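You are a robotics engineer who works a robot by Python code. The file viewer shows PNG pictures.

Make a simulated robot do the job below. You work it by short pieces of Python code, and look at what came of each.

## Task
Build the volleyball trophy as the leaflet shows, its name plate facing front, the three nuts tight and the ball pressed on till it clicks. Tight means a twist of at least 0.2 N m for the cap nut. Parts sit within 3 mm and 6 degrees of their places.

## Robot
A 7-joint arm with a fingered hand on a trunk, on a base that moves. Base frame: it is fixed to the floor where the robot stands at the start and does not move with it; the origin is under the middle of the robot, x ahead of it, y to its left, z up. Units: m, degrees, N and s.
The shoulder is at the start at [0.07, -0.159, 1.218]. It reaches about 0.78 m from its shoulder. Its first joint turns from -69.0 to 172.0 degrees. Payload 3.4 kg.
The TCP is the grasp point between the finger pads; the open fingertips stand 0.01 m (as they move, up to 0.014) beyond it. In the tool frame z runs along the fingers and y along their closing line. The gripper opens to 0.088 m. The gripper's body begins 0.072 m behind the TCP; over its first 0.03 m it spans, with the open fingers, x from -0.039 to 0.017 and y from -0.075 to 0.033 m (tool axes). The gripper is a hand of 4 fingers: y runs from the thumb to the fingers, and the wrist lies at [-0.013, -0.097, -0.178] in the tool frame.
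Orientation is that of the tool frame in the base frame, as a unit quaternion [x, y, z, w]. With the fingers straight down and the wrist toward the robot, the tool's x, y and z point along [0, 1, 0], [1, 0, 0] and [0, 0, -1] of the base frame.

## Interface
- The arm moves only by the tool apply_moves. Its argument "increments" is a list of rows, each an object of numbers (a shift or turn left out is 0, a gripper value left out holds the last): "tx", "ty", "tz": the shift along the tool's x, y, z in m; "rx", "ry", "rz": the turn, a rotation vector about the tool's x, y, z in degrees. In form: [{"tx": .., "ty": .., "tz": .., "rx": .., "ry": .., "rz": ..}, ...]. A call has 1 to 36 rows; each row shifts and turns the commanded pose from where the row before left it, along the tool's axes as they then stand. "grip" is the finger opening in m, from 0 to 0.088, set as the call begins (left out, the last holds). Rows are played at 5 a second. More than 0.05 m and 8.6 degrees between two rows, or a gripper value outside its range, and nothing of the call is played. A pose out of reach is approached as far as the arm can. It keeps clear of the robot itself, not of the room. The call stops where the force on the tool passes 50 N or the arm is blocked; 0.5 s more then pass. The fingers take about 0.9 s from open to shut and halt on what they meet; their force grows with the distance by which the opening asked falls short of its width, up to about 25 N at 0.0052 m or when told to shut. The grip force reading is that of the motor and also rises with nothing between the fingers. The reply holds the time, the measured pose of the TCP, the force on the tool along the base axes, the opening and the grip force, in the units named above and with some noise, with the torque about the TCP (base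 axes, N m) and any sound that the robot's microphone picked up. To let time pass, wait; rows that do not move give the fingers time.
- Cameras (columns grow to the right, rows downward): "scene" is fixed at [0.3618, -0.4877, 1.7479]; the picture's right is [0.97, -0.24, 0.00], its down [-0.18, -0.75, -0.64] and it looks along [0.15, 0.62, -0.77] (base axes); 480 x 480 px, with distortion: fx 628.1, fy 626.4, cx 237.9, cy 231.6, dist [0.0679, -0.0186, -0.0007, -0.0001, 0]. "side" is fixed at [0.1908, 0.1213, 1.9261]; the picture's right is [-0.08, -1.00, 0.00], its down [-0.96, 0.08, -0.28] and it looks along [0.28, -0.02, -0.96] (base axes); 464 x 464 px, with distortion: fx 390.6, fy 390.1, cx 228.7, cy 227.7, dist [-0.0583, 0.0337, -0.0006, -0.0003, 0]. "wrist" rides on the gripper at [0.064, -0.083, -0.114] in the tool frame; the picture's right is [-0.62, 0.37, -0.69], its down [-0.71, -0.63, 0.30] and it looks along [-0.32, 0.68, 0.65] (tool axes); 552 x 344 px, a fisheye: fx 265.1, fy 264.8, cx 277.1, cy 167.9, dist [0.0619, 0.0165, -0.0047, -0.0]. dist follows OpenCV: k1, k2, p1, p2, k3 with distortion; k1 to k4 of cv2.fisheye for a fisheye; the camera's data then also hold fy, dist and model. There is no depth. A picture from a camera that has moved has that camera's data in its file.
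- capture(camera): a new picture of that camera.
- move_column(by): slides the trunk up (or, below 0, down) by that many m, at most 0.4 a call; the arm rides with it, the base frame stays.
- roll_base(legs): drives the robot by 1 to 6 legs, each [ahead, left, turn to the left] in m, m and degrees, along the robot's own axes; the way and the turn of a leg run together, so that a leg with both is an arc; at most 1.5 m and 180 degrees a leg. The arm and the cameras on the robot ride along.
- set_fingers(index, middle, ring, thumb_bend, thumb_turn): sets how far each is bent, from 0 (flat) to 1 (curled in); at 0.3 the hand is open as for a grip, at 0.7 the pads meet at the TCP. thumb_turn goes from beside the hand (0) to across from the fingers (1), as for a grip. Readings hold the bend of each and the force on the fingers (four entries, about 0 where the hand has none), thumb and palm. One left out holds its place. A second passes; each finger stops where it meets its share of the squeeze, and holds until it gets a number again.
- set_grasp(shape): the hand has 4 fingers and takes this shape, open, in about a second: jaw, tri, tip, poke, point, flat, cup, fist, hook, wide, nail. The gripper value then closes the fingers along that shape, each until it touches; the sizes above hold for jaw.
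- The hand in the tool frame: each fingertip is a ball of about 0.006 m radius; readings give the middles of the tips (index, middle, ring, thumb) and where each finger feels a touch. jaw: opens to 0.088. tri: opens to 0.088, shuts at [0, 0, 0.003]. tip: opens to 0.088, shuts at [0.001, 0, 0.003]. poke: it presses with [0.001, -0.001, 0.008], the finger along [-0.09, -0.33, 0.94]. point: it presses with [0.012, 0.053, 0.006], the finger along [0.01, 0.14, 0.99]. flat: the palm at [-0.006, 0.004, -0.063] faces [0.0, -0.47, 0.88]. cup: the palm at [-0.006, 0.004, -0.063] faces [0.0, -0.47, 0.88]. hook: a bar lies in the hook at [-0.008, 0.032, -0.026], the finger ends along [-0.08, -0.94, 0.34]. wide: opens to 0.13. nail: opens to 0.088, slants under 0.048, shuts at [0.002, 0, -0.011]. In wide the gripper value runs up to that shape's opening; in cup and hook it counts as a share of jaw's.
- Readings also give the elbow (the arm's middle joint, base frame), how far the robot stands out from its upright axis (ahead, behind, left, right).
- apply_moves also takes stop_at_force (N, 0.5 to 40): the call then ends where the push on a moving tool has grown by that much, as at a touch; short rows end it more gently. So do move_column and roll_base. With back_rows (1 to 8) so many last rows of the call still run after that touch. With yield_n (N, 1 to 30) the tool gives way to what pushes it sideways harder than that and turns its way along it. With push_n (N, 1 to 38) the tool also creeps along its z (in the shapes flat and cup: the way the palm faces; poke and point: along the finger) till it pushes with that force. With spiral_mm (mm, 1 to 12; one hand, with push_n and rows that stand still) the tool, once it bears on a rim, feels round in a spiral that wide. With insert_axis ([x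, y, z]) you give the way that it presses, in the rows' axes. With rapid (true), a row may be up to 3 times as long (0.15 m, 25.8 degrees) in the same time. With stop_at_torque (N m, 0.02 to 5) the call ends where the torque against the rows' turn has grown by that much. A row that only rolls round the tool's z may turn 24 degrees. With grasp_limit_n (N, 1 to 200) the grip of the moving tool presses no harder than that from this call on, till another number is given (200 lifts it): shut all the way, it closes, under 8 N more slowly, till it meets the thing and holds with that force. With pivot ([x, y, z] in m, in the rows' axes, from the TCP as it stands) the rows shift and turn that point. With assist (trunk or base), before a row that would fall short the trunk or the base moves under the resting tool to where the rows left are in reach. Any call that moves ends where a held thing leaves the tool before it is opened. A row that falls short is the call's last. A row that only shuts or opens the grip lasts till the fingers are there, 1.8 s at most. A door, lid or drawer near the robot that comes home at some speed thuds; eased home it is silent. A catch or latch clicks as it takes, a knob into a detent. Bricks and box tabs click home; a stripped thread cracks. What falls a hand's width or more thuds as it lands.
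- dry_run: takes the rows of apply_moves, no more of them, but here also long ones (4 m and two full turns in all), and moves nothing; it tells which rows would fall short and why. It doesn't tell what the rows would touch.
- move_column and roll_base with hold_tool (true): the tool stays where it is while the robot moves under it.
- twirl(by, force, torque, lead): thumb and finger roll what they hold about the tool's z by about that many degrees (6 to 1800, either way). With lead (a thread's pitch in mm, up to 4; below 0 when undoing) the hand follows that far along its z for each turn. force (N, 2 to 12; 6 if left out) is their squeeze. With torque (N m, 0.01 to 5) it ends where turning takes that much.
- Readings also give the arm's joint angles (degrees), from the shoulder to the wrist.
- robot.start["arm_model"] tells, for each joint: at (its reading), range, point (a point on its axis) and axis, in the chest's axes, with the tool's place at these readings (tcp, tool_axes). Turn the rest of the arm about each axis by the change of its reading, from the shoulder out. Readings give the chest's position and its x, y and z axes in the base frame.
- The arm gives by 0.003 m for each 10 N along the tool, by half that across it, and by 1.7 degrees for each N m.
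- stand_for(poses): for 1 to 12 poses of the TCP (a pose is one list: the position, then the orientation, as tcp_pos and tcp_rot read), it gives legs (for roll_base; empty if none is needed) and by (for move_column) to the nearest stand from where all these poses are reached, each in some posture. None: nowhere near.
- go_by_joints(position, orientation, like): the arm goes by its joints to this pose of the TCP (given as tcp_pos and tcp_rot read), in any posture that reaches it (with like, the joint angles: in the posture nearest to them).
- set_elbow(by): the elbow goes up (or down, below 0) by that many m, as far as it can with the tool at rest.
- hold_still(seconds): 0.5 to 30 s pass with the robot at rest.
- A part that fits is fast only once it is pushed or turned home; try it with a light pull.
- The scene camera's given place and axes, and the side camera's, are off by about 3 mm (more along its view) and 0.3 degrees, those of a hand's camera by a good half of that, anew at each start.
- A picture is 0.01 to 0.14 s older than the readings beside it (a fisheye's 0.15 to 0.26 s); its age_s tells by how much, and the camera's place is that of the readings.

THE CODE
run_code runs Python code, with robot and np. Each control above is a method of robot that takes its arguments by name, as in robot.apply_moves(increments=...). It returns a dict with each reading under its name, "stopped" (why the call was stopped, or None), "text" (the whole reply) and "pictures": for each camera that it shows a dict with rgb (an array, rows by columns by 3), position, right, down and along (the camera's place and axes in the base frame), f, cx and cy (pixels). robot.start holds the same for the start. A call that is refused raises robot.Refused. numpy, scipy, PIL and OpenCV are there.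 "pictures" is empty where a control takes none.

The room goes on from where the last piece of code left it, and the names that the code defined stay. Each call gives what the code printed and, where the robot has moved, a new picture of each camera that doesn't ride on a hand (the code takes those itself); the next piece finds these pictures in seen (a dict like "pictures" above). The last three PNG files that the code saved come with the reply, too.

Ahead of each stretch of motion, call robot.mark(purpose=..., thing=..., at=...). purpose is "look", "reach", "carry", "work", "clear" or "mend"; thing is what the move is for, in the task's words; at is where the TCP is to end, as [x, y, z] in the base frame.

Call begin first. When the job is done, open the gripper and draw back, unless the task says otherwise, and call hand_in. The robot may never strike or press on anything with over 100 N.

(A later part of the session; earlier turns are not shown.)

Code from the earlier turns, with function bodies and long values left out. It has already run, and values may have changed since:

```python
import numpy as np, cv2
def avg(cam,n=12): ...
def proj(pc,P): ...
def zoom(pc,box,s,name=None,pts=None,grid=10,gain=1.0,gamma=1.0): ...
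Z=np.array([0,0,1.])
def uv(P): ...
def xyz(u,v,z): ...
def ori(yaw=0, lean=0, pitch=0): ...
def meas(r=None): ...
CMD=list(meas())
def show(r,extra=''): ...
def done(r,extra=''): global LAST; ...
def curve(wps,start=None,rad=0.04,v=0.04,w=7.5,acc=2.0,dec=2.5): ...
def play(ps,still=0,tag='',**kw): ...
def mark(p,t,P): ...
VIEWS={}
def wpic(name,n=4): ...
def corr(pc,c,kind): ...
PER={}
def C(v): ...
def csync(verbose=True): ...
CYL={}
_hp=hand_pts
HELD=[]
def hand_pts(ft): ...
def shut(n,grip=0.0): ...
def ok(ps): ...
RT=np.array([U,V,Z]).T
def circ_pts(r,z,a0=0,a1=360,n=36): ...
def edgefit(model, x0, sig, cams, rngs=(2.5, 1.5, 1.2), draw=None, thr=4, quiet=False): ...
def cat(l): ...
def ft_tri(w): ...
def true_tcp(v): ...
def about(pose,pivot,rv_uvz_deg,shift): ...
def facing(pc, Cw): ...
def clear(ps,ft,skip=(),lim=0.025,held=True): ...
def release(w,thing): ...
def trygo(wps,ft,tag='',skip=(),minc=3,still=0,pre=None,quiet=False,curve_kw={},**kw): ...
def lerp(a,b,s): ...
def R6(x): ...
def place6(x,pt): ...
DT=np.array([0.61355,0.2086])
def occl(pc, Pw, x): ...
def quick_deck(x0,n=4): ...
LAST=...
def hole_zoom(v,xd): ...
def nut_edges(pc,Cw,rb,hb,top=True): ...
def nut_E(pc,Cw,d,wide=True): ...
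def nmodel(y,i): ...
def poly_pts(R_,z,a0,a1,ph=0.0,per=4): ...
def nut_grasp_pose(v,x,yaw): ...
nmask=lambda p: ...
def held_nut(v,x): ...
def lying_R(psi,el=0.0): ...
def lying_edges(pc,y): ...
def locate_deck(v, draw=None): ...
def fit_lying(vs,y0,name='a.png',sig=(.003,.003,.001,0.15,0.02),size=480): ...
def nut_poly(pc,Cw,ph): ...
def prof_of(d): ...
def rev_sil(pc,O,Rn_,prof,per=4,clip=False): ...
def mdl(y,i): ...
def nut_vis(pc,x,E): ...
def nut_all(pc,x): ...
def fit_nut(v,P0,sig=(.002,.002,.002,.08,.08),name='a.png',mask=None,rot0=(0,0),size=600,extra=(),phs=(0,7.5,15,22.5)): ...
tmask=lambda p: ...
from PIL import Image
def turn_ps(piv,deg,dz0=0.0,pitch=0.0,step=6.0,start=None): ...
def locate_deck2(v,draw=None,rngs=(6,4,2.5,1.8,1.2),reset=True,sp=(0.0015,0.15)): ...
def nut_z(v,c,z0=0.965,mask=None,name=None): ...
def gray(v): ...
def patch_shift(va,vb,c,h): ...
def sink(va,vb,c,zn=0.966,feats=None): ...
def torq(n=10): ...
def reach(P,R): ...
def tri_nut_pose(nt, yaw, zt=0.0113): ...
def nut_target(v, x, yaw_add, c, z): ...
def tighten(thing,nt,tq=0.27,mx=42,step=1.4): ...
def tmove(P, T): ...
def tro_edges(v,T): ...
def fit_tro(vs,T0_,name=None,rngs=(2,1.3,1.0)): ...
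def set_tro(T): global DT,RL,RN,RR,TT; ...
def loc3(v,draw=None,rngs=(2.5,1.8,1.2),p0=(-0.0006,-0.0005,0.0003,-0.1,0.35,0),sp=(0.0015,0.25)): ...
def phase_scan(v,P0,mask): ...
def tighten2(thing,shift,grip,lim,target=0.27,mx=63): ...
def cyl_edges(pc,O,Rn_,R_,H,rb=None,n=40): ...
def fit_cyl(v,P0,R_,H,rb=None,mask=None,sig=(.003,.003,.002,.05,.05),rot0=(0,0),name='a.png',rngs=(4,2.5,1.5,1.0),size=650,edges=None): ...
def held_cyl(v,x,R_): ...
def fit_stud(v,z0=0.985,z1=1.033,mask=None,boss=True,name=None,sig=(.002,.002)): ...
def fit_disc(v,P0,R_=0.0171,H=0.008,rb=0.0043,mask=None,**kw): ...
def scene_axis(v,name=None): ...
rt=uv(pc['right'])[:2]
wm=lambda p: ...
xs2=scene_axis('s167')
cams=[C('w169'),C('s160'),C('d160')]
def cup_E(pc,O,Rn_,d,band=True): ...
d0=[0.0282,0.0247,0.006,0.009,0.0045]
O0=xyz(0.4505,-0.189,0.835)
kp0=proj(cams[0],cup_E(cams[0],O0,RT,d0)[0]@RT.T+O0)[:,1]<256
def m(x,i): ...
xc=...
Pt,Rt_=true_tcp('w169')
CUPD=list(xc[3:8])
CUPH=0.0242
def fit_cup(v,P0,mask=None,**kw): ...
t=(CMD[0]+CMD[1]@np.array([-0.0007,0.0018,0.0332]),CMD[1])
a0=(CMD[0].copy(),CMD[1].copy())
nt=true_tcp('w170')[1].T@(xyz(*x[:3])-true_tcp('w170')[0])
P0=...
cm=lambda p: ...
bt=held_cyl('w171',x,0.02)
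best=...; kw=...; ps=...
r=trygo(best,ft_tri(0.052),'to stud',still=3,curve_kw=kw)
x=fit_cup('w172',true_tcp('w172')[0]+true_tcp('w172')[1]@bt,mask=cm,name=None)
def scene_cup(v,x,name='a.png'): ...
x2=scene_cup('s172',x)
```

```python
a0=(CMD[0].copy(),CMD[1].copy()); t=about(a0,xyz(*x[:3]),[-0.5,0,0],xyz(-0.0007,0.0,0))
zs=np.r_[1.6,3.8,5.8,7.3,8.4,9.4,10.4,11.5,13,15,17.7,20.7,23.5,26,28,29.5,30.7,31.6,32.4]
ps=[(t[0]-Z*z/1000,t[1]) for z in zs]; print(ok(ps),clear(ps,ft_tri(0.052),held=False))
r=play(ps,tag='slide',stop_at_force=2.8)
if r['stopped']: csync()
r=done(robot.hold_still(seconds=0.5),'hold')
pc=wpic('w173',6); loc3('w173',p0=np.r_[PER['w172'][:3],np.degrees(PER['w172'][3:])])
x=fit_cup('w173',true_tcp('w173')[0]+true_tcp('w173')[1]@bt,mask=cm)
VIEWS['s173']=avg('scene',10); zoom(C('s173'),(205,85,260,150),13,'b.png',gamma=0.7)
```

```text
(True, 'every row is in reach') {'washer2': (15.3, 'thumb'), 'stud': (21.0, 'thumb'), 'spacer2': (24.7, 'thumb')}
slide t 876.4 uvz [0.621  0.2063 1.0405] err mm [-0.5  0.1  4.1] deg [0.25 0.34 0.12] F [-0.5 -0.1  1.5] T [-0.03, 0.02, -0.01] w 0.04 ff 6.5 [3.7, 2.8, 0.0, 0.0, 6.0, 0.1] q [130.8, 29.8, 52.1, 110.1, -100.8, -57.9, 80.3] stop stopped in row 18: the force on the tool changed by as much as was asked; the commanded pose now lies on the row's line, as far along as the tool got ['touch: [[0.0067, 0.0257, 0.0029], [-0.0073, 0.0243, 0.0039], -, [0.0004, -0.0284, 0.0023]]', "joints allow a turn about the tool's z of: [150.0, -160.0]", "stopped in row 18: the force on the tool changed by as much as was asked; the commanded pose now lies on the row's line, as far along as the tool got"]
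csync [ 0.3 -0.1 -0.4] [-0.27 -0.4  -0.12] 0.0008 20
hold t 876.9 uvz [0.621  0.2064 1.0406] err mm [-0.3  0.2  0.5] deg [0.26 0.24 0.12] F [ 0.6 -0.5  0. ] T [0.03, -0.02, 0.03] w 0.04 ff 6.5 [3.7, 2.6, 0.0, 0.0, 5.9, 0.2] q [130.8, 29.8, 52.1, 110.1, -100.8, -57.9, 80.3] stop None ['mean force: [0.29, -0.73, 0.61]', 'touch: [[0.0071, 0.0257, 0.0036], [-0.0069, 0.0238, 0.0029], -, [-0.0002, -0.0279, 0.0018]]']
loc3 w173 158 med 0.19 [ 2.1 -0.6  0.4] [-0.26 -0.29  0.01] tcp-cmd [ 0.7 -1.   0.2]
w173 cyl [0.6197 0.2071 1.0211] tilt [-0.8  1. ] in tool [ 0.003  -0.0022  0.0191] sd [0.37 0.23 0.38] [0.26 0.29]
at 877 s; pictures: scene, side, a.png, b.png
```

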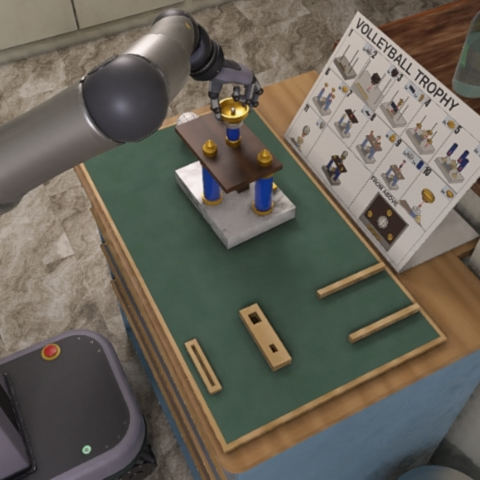

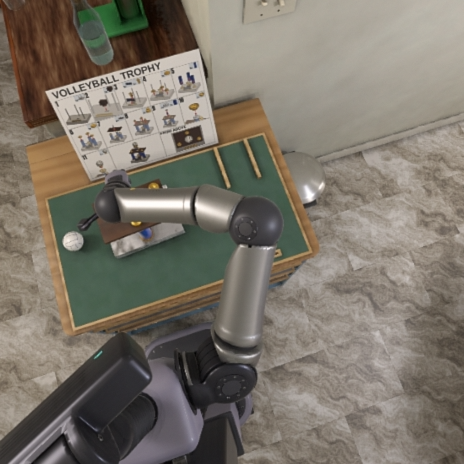

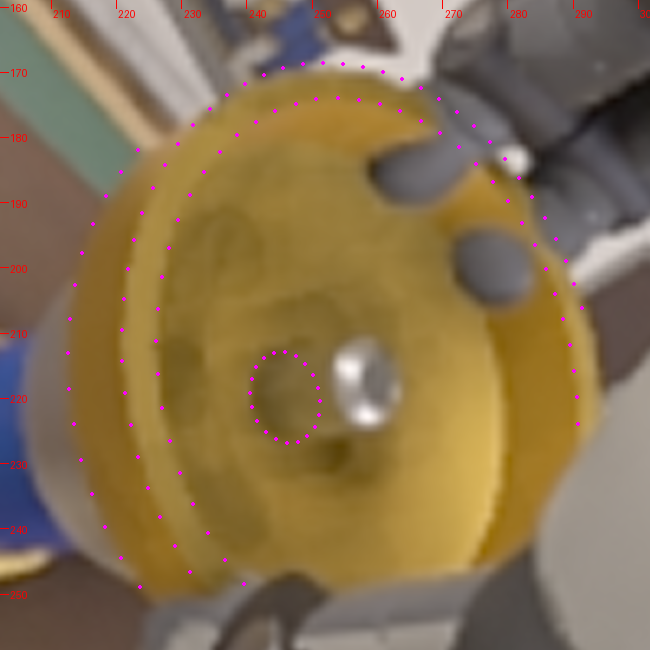

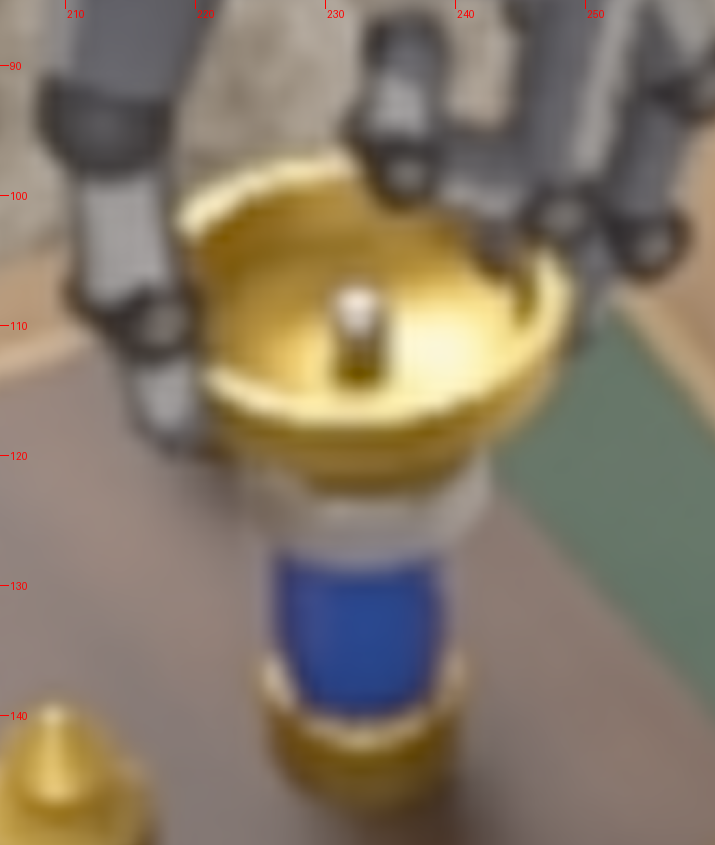

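```python
def sph_pts(pc,Cw,r,n=48):
    d=Cw-pc['position']; D=np.linalg.norm(d); d/=D; e1=np.cross(d,Z); e1/=np.linalg.norm(e1); e2=np.cross(d,e1); a=np.linspace(0,2*np.pi,n,endpoint=False)
    rr=r*np.sqrt(1-(r/D)**2); return Cw-d*r*r/D+rr*(np.cos(a)[:,None]*e1+np.sin(a)[:,None]*e2),-np.sin(a)[:,None]*e1+np.cos(a)[:,None]*e2
vs=['w111','w106','w101','w160','d160']; cams=[C(v) for v in vs]
xb,sd=edgefit(lambda x,i:sph_pts(cams[i],xyz(*x[:3]),x[3]),[0.6145,0.406,0.851,0.026],[.003,.003,.004,.002],cams,rngs=(4,2.5,1.5),draw=('a.png',290)); print(np.round(xb,4))
ims=[]
for v in ('w111','w114','w112'):
    p=proj(C(v),xyz(xb[0],xb[1],0.835)[None])[0]; ims.append(zoom(C(v),(p[0]-35,p[1]-35,p[0]+35,p[1]+35),7,gamma=0.6,pts=np.vstack([circ_pts(0.010,0,0,360,24)[0]@RT.T+xyz(xb[0],xb[1],0.8095)])))
im=Image.new('RGB',(490*3,490))
for i,m in enumerate(ims): im.paste(m,(490*i,0))
im.save('b.png')
```

```text
edgefit n [46, 47, 48, 48, 48] med px 0.23 sd [0.07 0.06 0.16 0.04]
[0.6158 0.4068 0.849  0.0281]
at 877 s; pictures: a.png, b.png
```

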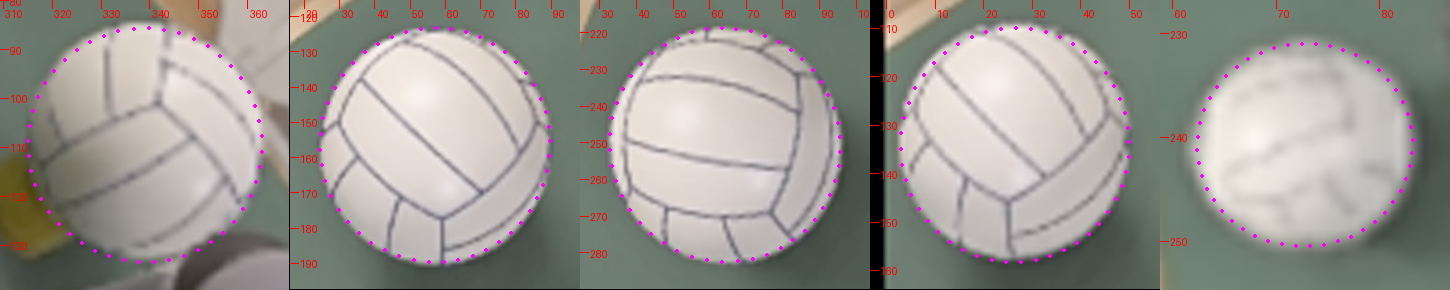

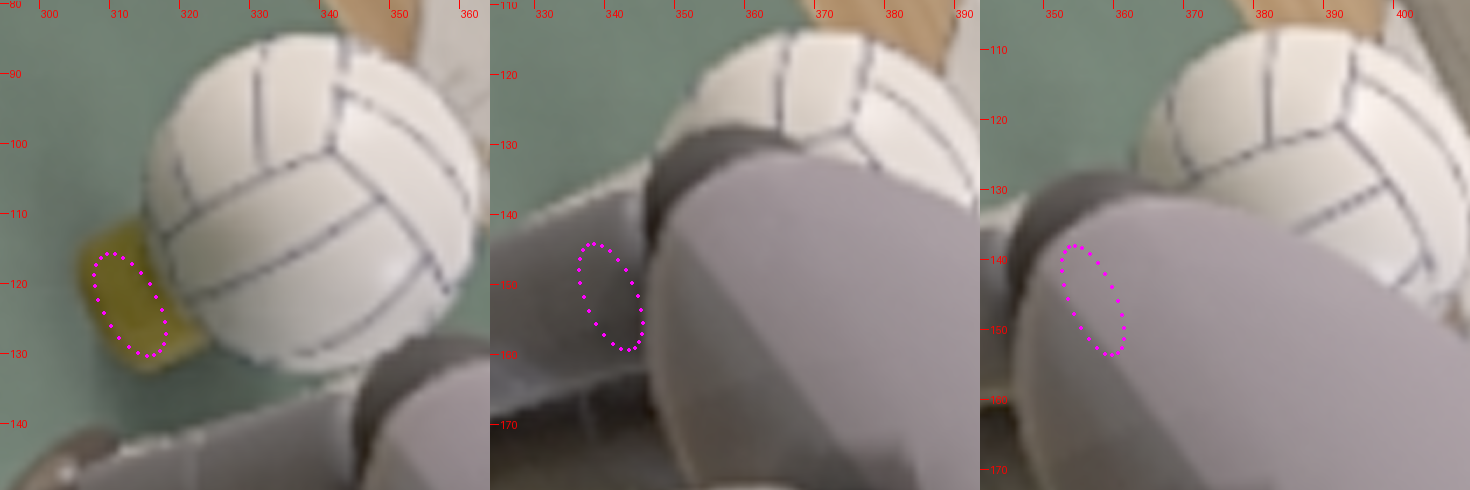

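```python
HELD[:]=[]; BL=np.array([0.6158,0.4068])
CYL['cup2']=(xyz(*DT,0)[:2],0.028,1.033,1.042); CYL['ball']=(xyz(*BL,0)[:2],0.0282,0.83,0.878)
P0=CMD[0].copy(); best=None
for yw in (0,15,-15,30):
    wps=[(P0+Z*0.036,CMD[1]),(xyz(0.618,0.36,1.06),ori(yw/2)),(xyz(*BL,0.97),ori(yw)),(xyz(*BL,0.892),ori(yw))]
    kw=dict(rad=[0.014,0.04,0.04],v=0.035); ps=curve(wps,**kw); g=ok(ps+[(xyz(*BL,0.87),ori(yw)),(xyz(*BL,0.852),ori(yw))]); print(yw,len(ps),g,clear(ps+[(xyz(*BL,0.852),ori(yw))],ft_tri(0.072),held=False))
    if g[0]: best=wps; break
release(0.072,'gold cup')
mark('reach','ball',xyz(*BL,0.853))
r=trygo(best,ft_tri(0.072),'to ball',still=3,curve_kw=kw)
pc=wpic('w174',8); cams=[C('w174')]
def fit_ball(v,P0,mask,r_=0.0281,name='a.png',sig=(.003,.003,.003),rngs=(5,3,1.8,1.2)):
    pc=C(v); kp=mask(proj(pc,sph_pts(pc,P0,r_,96)[0]))
    xb,sd=edgefit(lambda x,i:tuple(a[kp] for a in sph_pts(pc,xyz(*x[:3]),r_,96)),uv(P0),sig,[pc],rngs=rngs,draw=(name,700) if name else None,quiet=True)
    Pt,Rt_=true_tcp(v); print(v,'ball',np.round(xb,4),'in tool',np.round(Rt_.T@(xyz(*xb)-Pt),4),'sd',np.round(sd*1000,2)); return xb
xb=fit_ball('w174',xyz(*BL,0.8505),lambda p:p[:,1]<255)
VIEWS['s174']=avg('scene',12); zoom(C('s174'),(205,85,260,150),13,'b.png',gamma=0.7,pts=np.vstack([circ_pts(r_,z_,0,360,40)[0]@RT.T+xyz(*xs2,0) for r_,z_ in ((0.028,1.0412),(0.0171,1.009))]))
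```

```text
0 13 (True, 'every row is in reach') {'ball': (-6.7, 'f2'), 'cup2': (7.6, 'thumb')}
open t 878.2 uvz [0.621  0.2067 1.0406] err mm [-0.3  0.5  0.5] deg [0.26 0.24 0.12] F [-0.5  0.3 -0.6] T [0.01, -0.01, 0.01] w 0.0729 ff 0.0 [0.0, 0.0, 0.0, 0.1, 0.1, 0.0] q [130.8, 29.8, 52.1, 110.1, -100.8, -57.9, 80.3] stop None ['mean force: [0.26, -0.32, -0.16]', "joints allow a turn about the tool's z of: [150.0, -160.0]"]
to ball 13 (True, 'every row is in reach') {'cup2': (7.6, 'thumb'), 'ball': (11.7, 'f0')}
to ball t 881.7 uvz [0.6155 0.407  0.8917] err mm [-0.3  0.2 -0.3] deg [0.   0.   0.06] F [ 0.5  0.4 -0.1] T [-0.03, 0.02, -0.04] w 0.0729 ff 0.0 [0.0, 0.0, 0.0, 0.0, 0.1, 0.0] q [107.6, -10.3, 50.5, 81.8, -107.8, -53.5, 104.8] stop None ['mean force: [0.06, 0.21, -0.05]', "joints allow a turn about the tool's z of: [50.0, -50.0]"]
w174 ball [0.6167 0.4066 0.8506] in tool [-0.0004  0.0017  0.0409] sd [0.18 0.1  0.27]
at 882 s; pictures: scene, side, a.png, b.png
```

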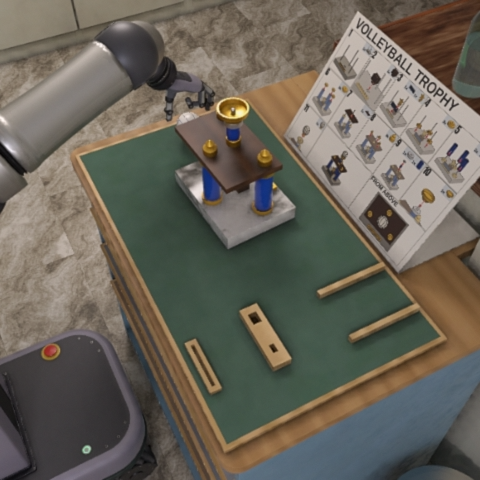

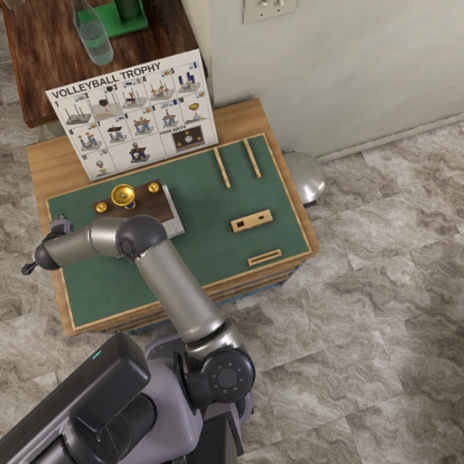

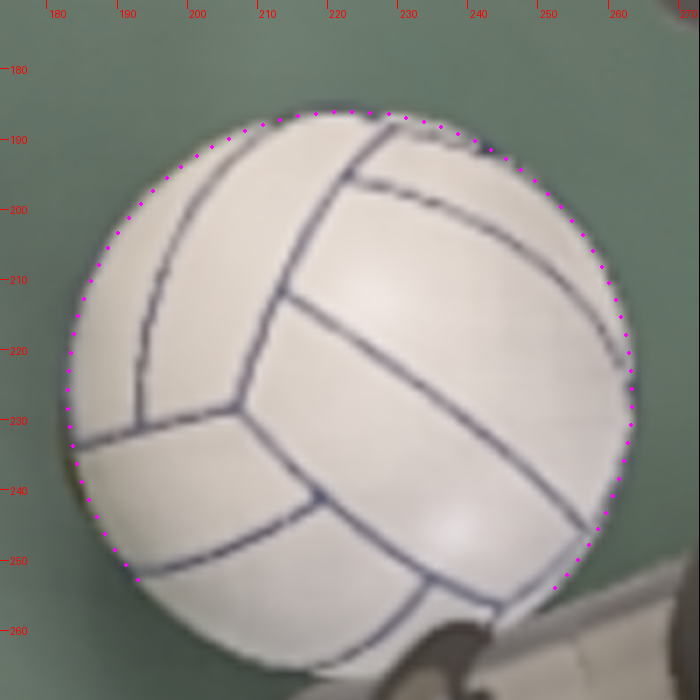

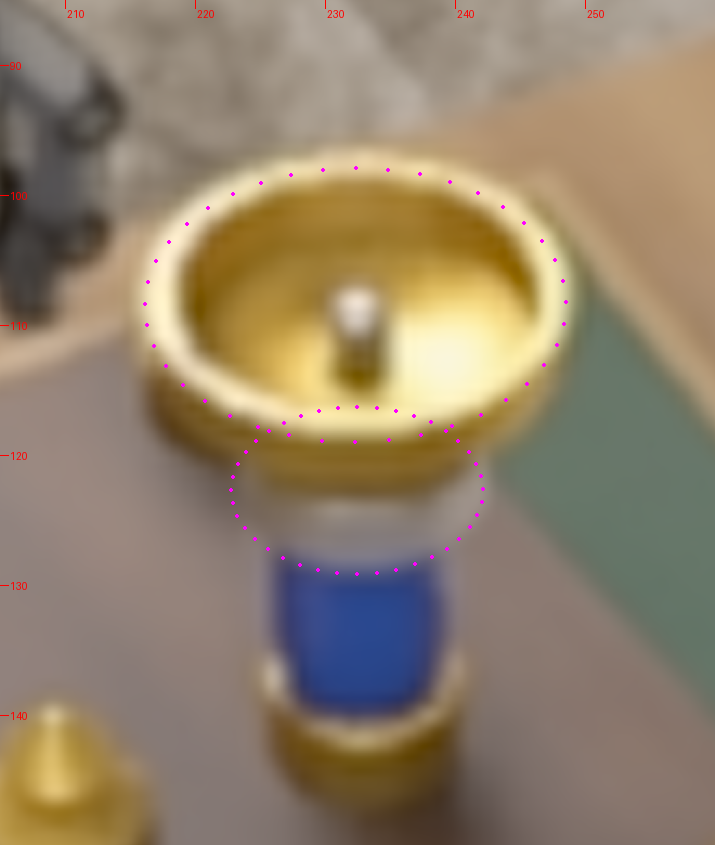

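```python
import inspect
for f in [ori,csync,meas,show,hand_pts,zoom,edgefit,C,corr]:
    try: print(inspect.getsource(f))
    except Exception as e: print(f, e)
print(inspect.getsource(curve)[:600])
print(CYL['ball'],CYL['cup2'],CYL['stud'])
print(LAST['text'])
from PIL import Image
Image.fromarray(VIEWS['w174']['rgb']).resize((1104,688),Image.LANCZOS).save('a.png')
sc=avg('scene',6); sd_=avg('side',6)
Image.fromarray(sc['rgb']).resize((960,960),Image.LANCZOS).save('b.png')
Image.fromarray(sd_['rgb']).resize((928,928),Image.LANCZOS).save('c.png')
```

```text
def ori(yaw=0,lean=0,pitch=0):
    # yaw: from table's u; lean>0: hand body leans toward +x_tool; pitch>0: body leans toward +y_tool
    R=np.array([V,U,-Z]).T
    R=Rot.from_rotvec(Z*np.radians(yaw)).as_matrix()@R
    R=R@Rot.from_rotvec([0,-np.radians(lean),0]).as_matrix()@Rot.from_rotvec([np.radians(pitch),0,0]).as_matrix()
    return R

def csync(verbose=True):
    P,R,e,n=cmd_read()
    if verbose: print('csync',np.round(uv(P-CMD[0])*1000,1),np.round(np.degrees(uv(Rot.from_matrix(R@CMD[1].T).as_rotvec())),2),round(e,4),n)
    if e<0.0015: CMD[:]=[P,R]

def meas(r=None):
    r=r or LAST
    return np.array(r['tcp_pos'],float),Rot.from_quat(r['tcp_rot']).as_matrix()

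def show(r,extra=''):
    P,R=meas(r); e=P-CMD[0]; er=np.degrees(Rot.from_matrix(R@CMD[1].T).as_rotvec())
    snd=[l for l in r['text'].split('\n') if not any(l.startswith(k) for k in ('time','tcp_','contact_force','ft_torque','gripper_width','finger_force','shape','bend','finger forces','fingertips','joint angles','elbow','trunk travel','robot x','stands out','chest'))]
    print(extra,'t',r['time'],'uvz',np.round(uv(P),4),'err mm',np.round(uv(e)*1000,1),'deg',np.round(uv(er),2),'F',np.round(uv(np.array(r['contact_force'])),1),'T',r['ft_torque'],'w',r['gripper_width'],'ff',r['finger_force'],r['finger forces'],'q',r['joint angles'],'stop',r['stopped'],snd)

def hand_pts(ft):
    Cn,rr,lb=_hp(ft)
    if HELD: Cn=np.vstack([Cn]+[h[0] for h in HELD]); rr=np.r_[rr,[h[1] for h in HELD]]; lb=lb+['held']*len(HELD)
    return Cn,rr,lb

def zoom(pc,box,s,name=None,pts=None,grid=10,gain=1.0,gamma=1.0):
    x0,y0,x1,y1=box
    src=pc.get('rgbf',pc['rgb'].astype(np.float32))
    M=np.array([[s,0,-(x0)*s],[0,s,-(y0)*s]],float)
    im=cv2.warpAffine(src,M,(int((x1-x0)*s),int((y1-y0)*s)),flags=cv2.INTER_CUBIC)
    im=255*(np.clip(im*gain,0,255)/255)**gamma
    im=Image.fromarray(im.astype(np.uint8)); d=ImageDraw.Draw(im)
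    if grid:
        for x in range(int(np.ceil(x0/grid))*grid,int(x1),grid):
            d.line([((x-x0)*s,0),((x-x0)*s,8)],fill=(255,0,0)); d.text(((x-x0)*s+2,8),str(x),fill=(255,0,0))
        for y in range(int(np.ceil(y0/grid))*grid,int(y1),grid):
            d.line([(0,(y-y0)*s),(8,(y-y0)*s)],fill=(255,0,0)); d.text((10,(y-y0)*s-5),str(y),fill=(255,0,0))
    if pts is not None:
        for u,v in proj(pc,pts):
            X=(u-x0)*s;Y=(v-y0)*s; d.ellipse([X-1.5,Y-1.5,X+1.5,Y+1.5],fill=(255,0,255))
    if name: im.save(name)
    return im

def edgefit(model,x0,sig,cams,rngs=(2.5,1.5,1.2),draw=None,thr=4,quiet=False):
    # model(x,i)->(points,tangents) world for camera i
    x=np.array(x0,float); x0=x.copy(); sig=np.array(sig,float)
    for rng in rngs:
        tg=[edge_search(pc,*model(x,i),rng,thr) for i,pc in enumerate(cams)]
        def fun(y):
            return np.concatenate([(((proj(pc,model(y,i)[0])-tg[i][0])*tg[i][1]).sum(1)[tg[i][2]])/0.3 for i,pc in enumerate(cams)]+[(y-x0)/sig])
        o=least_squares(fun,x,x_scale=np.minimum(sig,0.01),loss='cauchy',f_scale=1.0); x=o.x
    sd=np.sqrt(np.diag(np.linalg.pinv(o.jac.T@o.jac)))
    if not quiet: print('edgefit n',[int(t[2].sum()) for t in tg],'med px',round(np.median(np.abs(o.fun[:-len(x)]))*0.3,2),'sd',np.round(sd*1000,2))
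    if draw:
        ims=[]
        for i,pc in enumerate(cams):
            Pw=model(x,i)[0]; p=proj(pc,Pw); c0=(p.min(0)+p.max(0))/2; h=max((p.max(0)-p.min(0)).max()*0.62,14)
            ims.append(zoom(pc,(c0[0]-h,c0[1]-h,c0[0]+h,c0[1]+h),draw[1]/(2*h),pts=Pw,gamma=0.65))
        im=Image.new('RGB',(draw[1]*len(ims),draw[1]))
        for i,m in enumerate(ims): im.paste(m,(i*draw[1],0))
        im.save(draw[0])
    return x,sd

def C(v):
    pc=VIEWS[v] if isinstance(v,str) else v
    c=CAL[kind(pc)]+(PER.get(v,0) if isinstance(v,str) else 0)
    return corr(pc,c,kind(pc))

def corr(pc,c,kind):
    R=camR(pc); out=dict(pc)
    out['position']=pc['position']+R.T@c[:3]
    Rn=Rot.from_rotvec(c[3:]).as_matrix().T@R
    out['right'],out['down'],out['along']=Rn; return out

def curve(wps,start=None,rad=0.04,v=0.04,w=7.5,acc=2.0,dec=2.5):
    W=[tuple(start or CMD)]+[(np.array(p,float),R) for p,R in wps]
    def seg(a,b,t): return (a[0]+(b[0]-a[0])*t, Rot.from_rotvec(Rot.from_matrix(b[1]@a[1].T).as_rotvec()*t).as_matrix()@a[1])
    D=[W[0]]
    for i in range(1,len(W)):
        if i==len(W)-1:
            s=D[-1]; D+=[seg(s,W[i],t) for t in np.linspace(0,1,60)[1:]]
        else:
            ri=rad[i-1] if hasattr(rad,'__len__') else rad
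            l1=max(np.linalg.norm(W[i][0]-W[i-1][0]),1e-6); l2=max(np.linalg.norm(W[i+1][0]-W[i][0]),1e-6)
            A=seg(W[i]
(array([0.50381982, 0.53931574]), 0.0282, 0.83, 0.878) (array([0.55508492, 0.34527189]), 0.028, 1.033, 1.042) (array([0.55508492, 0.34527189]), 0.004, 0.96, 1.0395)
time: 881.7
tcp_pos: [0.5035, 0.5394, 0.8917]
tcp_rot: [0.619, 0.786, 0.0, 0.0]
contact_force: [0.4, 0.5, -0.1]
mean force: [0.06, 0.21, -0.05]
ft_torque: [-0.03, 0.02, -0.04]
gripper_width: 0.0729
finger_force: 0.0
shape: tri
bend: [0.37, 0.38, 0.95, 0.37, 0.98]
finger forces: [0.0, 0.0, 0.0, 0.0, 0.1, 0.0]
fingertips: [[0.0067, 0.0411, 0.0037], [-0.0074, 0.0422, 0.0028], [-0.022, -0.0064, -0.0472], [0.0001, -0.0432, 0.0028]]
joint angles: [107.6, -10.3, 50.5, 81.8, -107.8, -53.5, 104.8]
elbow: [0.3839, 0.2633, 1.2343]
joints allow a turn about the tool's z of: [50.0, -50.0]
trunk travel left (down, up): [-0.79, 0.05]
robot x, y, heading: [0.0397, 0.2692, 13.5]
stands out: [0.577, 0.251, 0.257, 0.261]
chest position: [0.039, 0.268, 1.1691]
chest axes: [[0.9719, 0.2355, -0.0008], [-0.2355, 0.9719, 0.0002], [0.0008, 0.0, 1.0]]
at 882 s; pictures: a.png, b.png, c.png
```

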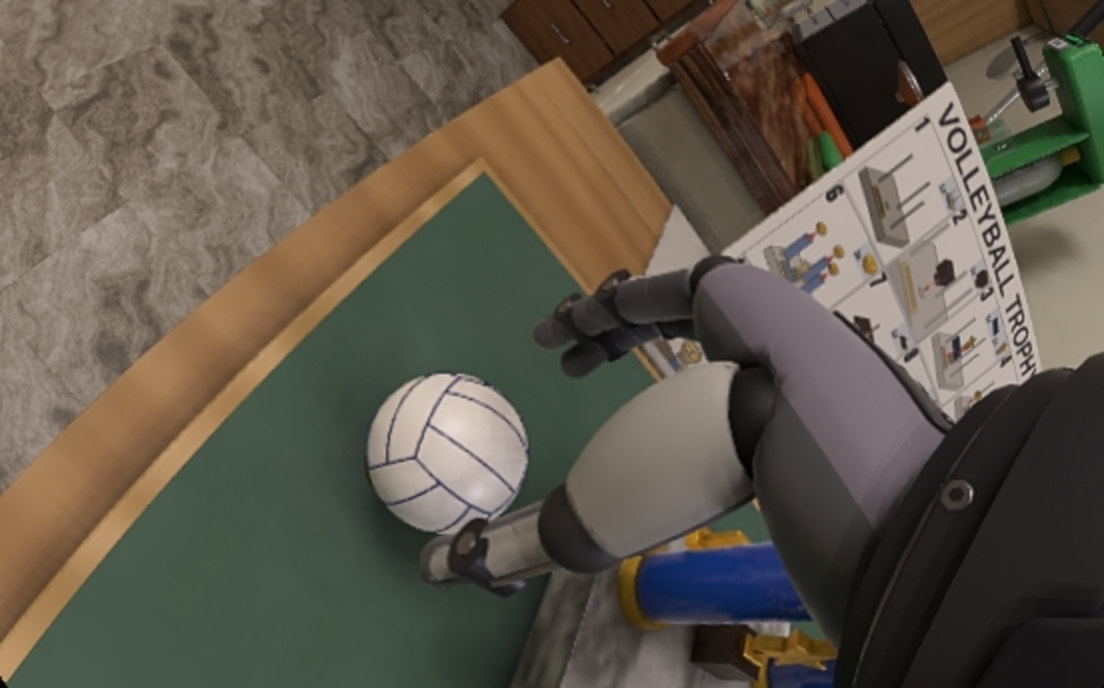

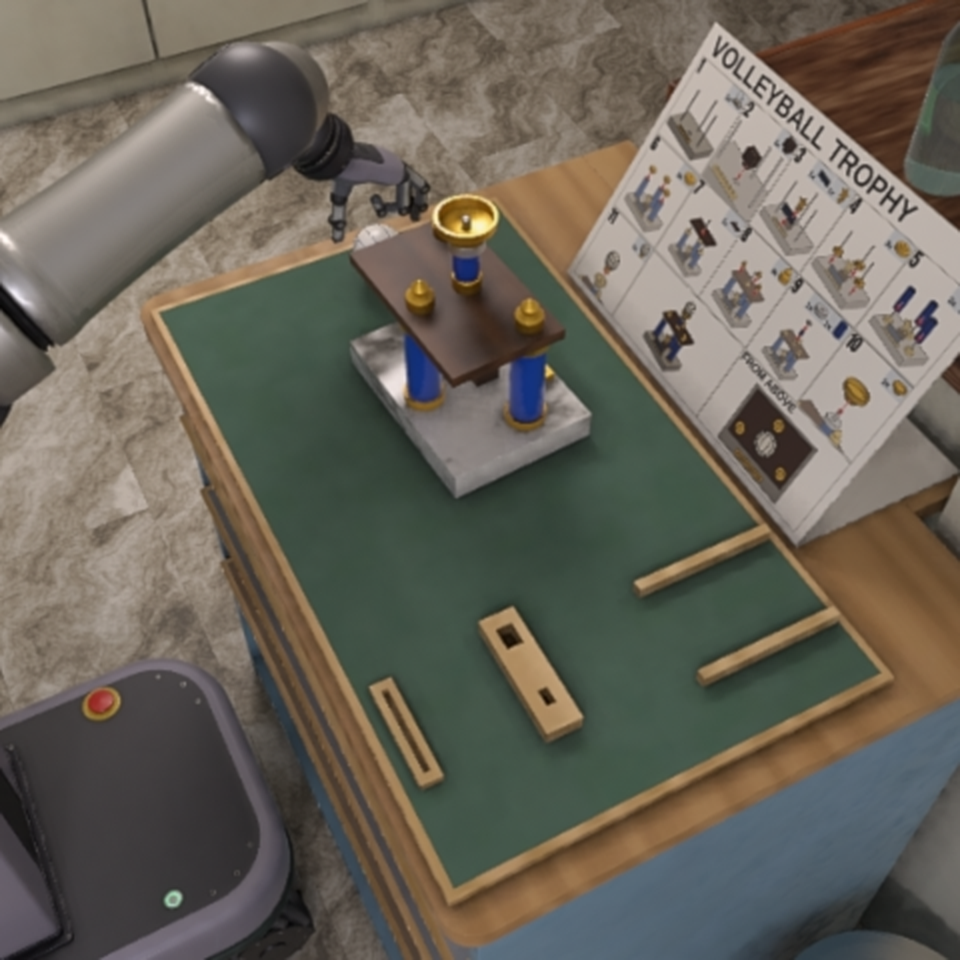

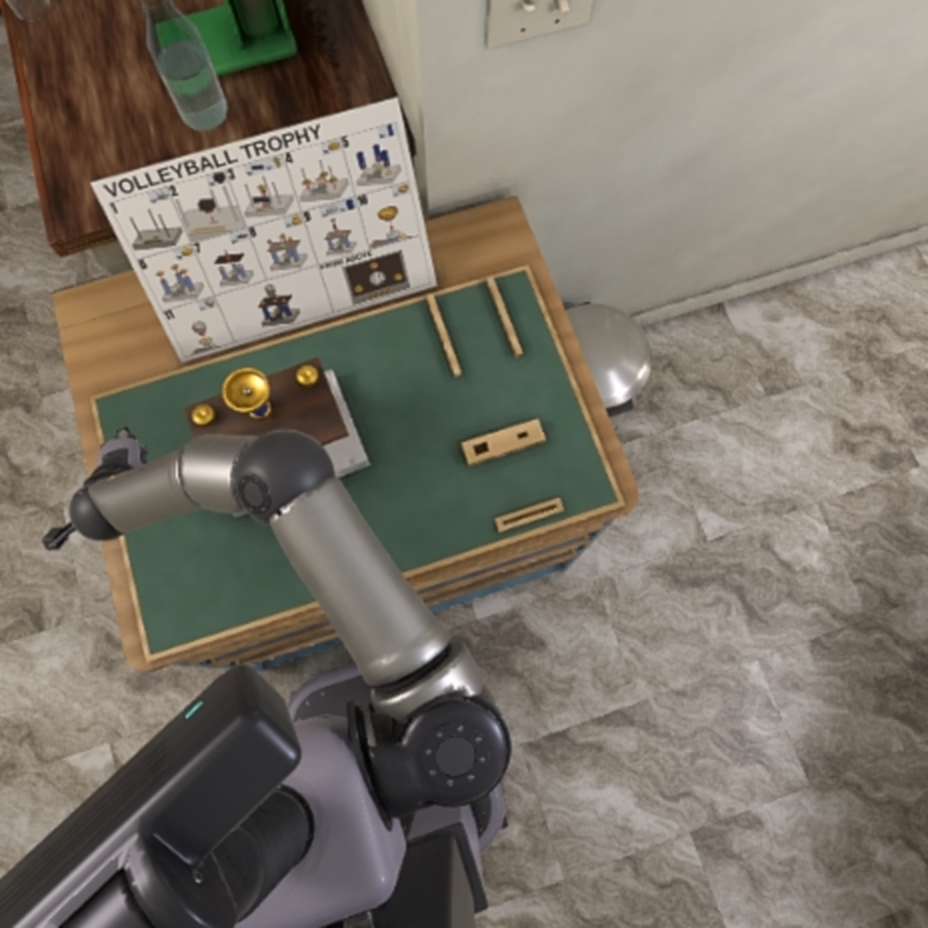

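```python
ft=ft_tri(0.072)
Cn,rr,lb=_hp(ft)
for zc in (0.002,0.004,0.006):
    d=np.linalg.norm(Cn-np.array([0,0,zc]),axis=1)-rr-0.0281
    o=np.argsort(d)[:8]; print(zc,[(lb[i],round(d[i]*1000,1),np.round(Cn[i],3).tolist()) for i in o])
zoom(sc,(280,105,345,170),14,'a.png',grid=20)
zoom(sc,(355,185,425,255),13,'b.png',grid=20)
print(list(VIEWS.keys())[:60])
G=(xyz(0.6175,0.4064,0.8551),ori(0))
ps=curve([G],v=0.012); print(len(ps),ok(ps))
ps2=curve([(xyz(0.6175,0.4064,0.90),ori(0)),(xyz(0.6175,0.38,1.11),ori(0)),(xyz(0.6203,0.2062,1.11),ori(0)),(xyz(0.6203,0.2062,1.07),ori(0))]); print(len(ps2),ok(ps2))
```

```text
0.002 [('f2', np.float64(3.9), [-0.026, 0.002, -0.027]), ('f2', np.float64(3.9), [-0.026, 0.002, -0.027]), ('f2', np.float64(4.1), [-0.026, 0.007, -0.027]), ('f2', np.float64(4.9), [-0.026, 0.012, -0.027]), ('f2', np.float64(6.2), [-0.026, 0.016, -0.026]), ('f2', np.float64(7.4), [-0.025, 0.0, -0.032]), ('thumb', np.float64(7.4), [0.0, -0.042, -0.007]), ('thumb', np.float64(7.5), [0.0, -0.042, -0.002])]
0.004 [('f2', np.float64(5.4), [-0.026, 0.002, -0.027]), ('f2', np.float64(5.4), [-0.026, 0.002, -0.027]), ('f2', np.float64(5.6), [-0.026, 0.007, -0.027]), ('f2', np.float64(6.3), [-0.026, 0.012, -0.027]), ('f2', np.float64(7.5), [-0.026, 0.016, -0.026]), ('thumb', np.float64(7.7), [0.0, -0.042, -0.002]), ('thumb', np.float64(7.9), [0.0, -0.042, -0.007]), ('thumb', np.float64(8.1), [0.0, -0.043, 0.003])]
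0.006 [('f2', np.float64(7.0), [-0.026, 0.002, -0.027]), ('f2', np.float64(7.0), [-0.026, 0.002, -0.027]), ('f2', np.float64(7.1), [-0.026, 0.007, -0.027]), ('f2', np.float64(7.8), [-0.026, 0.012, -0.027]), ('thumb', np.float64(8.0), [0.0, -0.042, -0.002]), ('thumb', np.float64(8.2), [0.0, -0.043, 0.003]), ('thumb', np.float64(8.4), [0.0, -0.042, -0.007]), ('f0', np.float64(8.7), [0.007, 0.042, 0.004])]
['w1', 'w0', 'w2', 'w3', 'S0', 'D0', 'S3', 'w4', 'w5', 'w5b', 'S5', 'w6', 'w7', 'w8', 'w9', 'w10', 'w11', 'w12', 'w13t', 'w13', 'w14', 'w15', 'S15', 'w16', 'w17', 'w18', 'w19', 'w20', 'w21', 'w22', 'w23', 'w24', 'w25', 'w26', 'w27', 'w28', 'w29', 'w30', 'w31', 'w32', 'w33', 'w34', 'w35', 'w36', 'w37', 'w38', 'w39', 'w40', 'w41', 'w42', 'w43', 'w44', 'w45', 'w46', 'w47', 'w48', 'w49', 'w50', 'w51', 'w52']
6 (True, 'every row is in reach')
13 (True, 'every row is in reach')
at 882 s; pictures: scene, side, a.png, b.png
```

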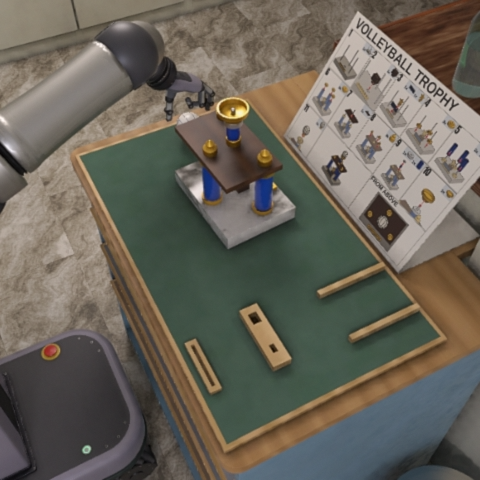

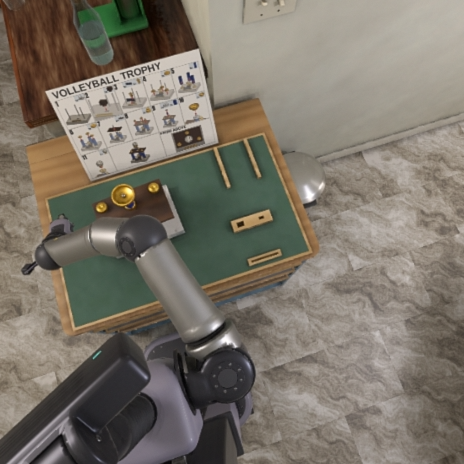

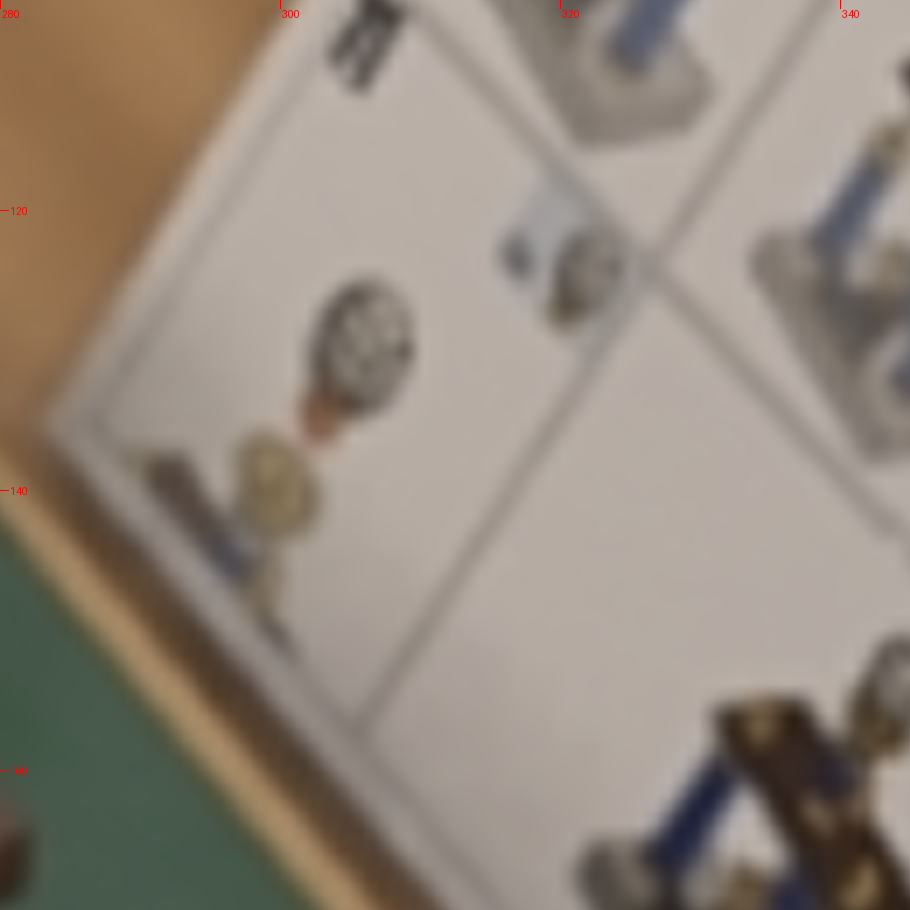

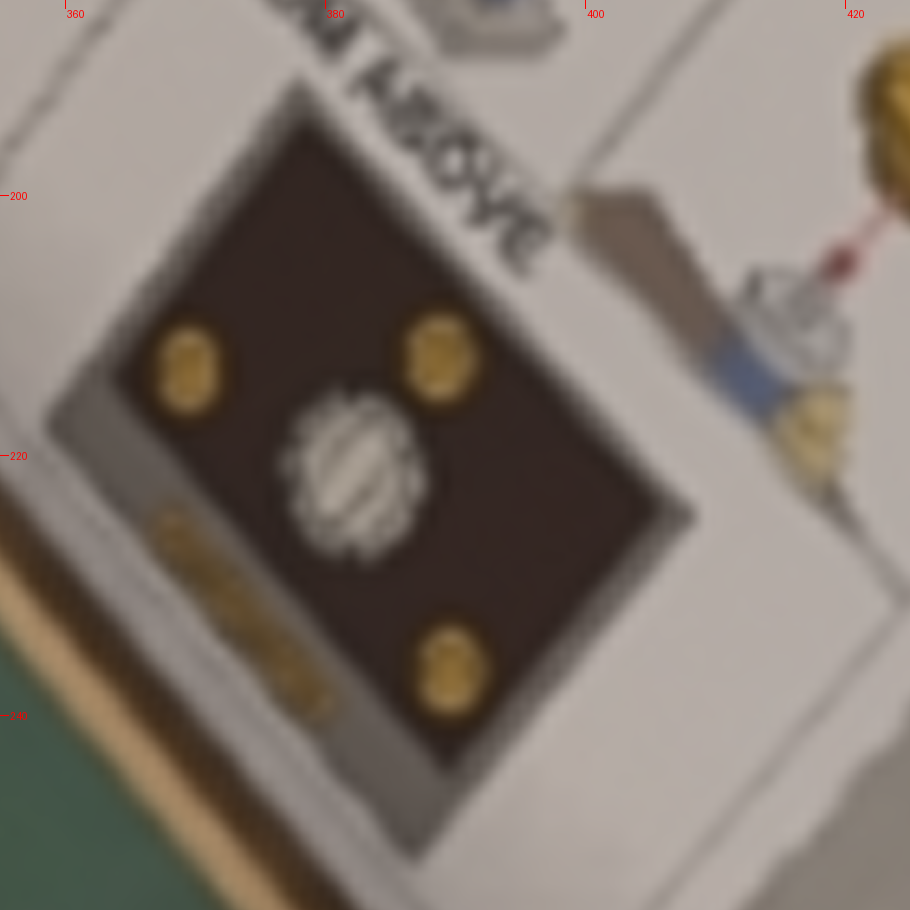

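```python
G=(xyz(0.6175,0.4064,0.8553),ori(0))
mark('reach','ball',G[0])
ps=curve([G],v=0.012)
r=play(ps,still=1,tag='down',stop_at_force=3)
if not r['stopped']:
    r=done(robot.apply_moves(increments=[dict(tx=0.0)]*7,grip=0.0,grasp_limit_n=6),'shut'); print(r['fingertips'])
    wpic('w175'); 
    zoom(C('w175'),(130,90,380,330),4,'a.png',grid=20,gamma=0.8)
```

```text
down t 883.9 uvz [0.6162 0.4074 0.8546] err mm [-1.3  1.  -0.7] deg [0.   0.   0.06] F [ 0.  -1.1 -0.1] T [0.0, 0.01, 0.02] w 0.0729 ff 0.1 [0.0, 0.1, 0.0, 0.1, 0.0, 0.1] q [103.0, -12.6, 47.0, 78.2, -110.7, -51.2, 107.4] stop None ["joints allow a turn about the tool's z of: [50.0, -40.0]"]
shut t 886.5 uvz [0.6161 0.4076 0.8545] err mm [-1.4  1.2 -0.8] deg [0.   0.   0.06] F [-0.4  0.5 -0.3] T [-0.02, -0.04, -0.01] w 0.0526 ff 6.1 [2.1, 3.1, 0.1, 0.1, 5.1, 0.0] q [103.0, -12.6, 47.0, 78.2, -110.7, -51.2, 107.4] stop None ['mean force: [0.05, 0.16, 0.18]', 'touch: [[0.0061, 0.0252, 0.0039], [-0.0056, 0.025, 0.0026], -, [0.0001, -0.03, 0.0035]]', "joints allow a turn about the tool's z of: [50.0, -40.0]"]
[[0.0067, 0.0293, 0.0037], [-0.007, 0.0288, 0.0024], [-0.0206, -0.005, -0.0535], [-0.0001, -0.034, 0.0033]]
at 887 s; pictures: scene, side, a.png
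```

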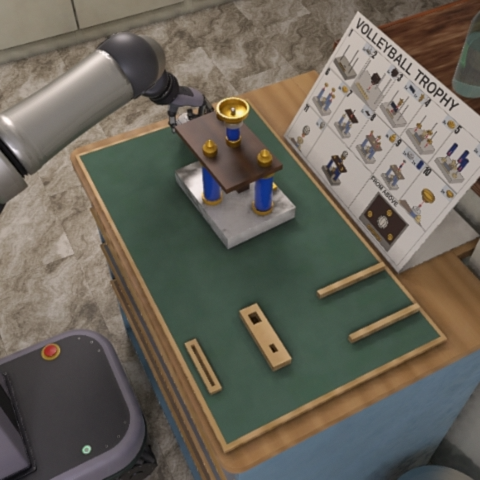

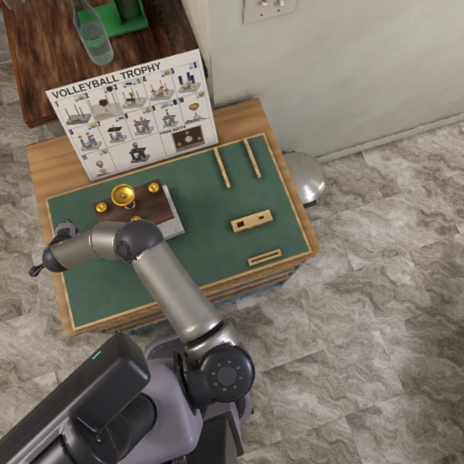

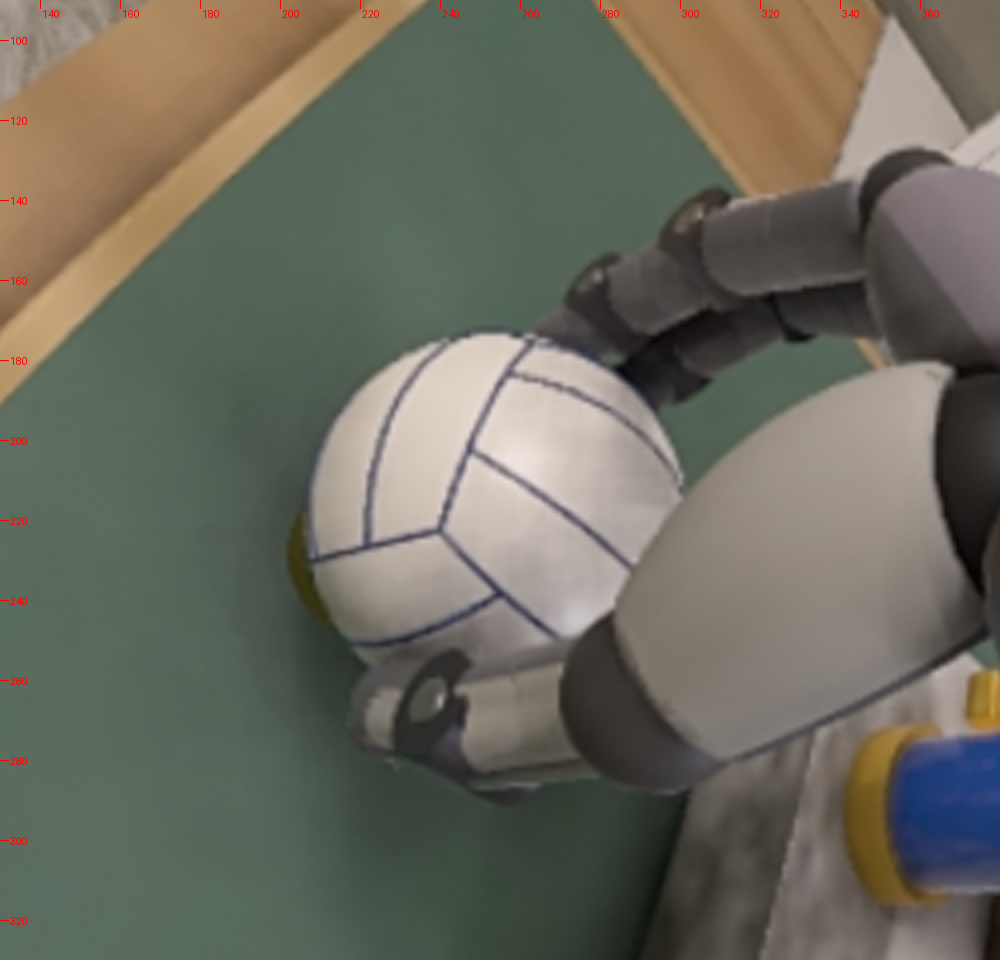

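```python
print('w174' in PER, PER.get('w174'))
if 'w174' in PER: PER['w175']=PER['w174'].copy()
m175=lambda p:(p[:,1]<248)&((p[:,0]<280)|(p[:,1]<208))&~((p[:,0]>258)&(p[:,0]<292)&(p[:,1]<195))
xb175=fit_ball('w175',xyz(0.614,0.4074,0.8508),m175,name='a.png')
m174=lambda p:(p[:,1]<252)
xb174=fit_ball('w174',xyz(0.6167,0.4066,0.8506),m174,name='b.png')
```

```text
False None
w175 ball [0.6145 0.4072 0.85  ] in tool [-0.0003 -0.0013  0.0044] sd [0.23 0.1  0.3 ]
w174 ball [0.6168 0.4065 0.8505] in tool [-0.0004  0.0018  0.041 ] sd [0.2 0.1 0.3]
at 887 s; pictures: a.png, b.png
```

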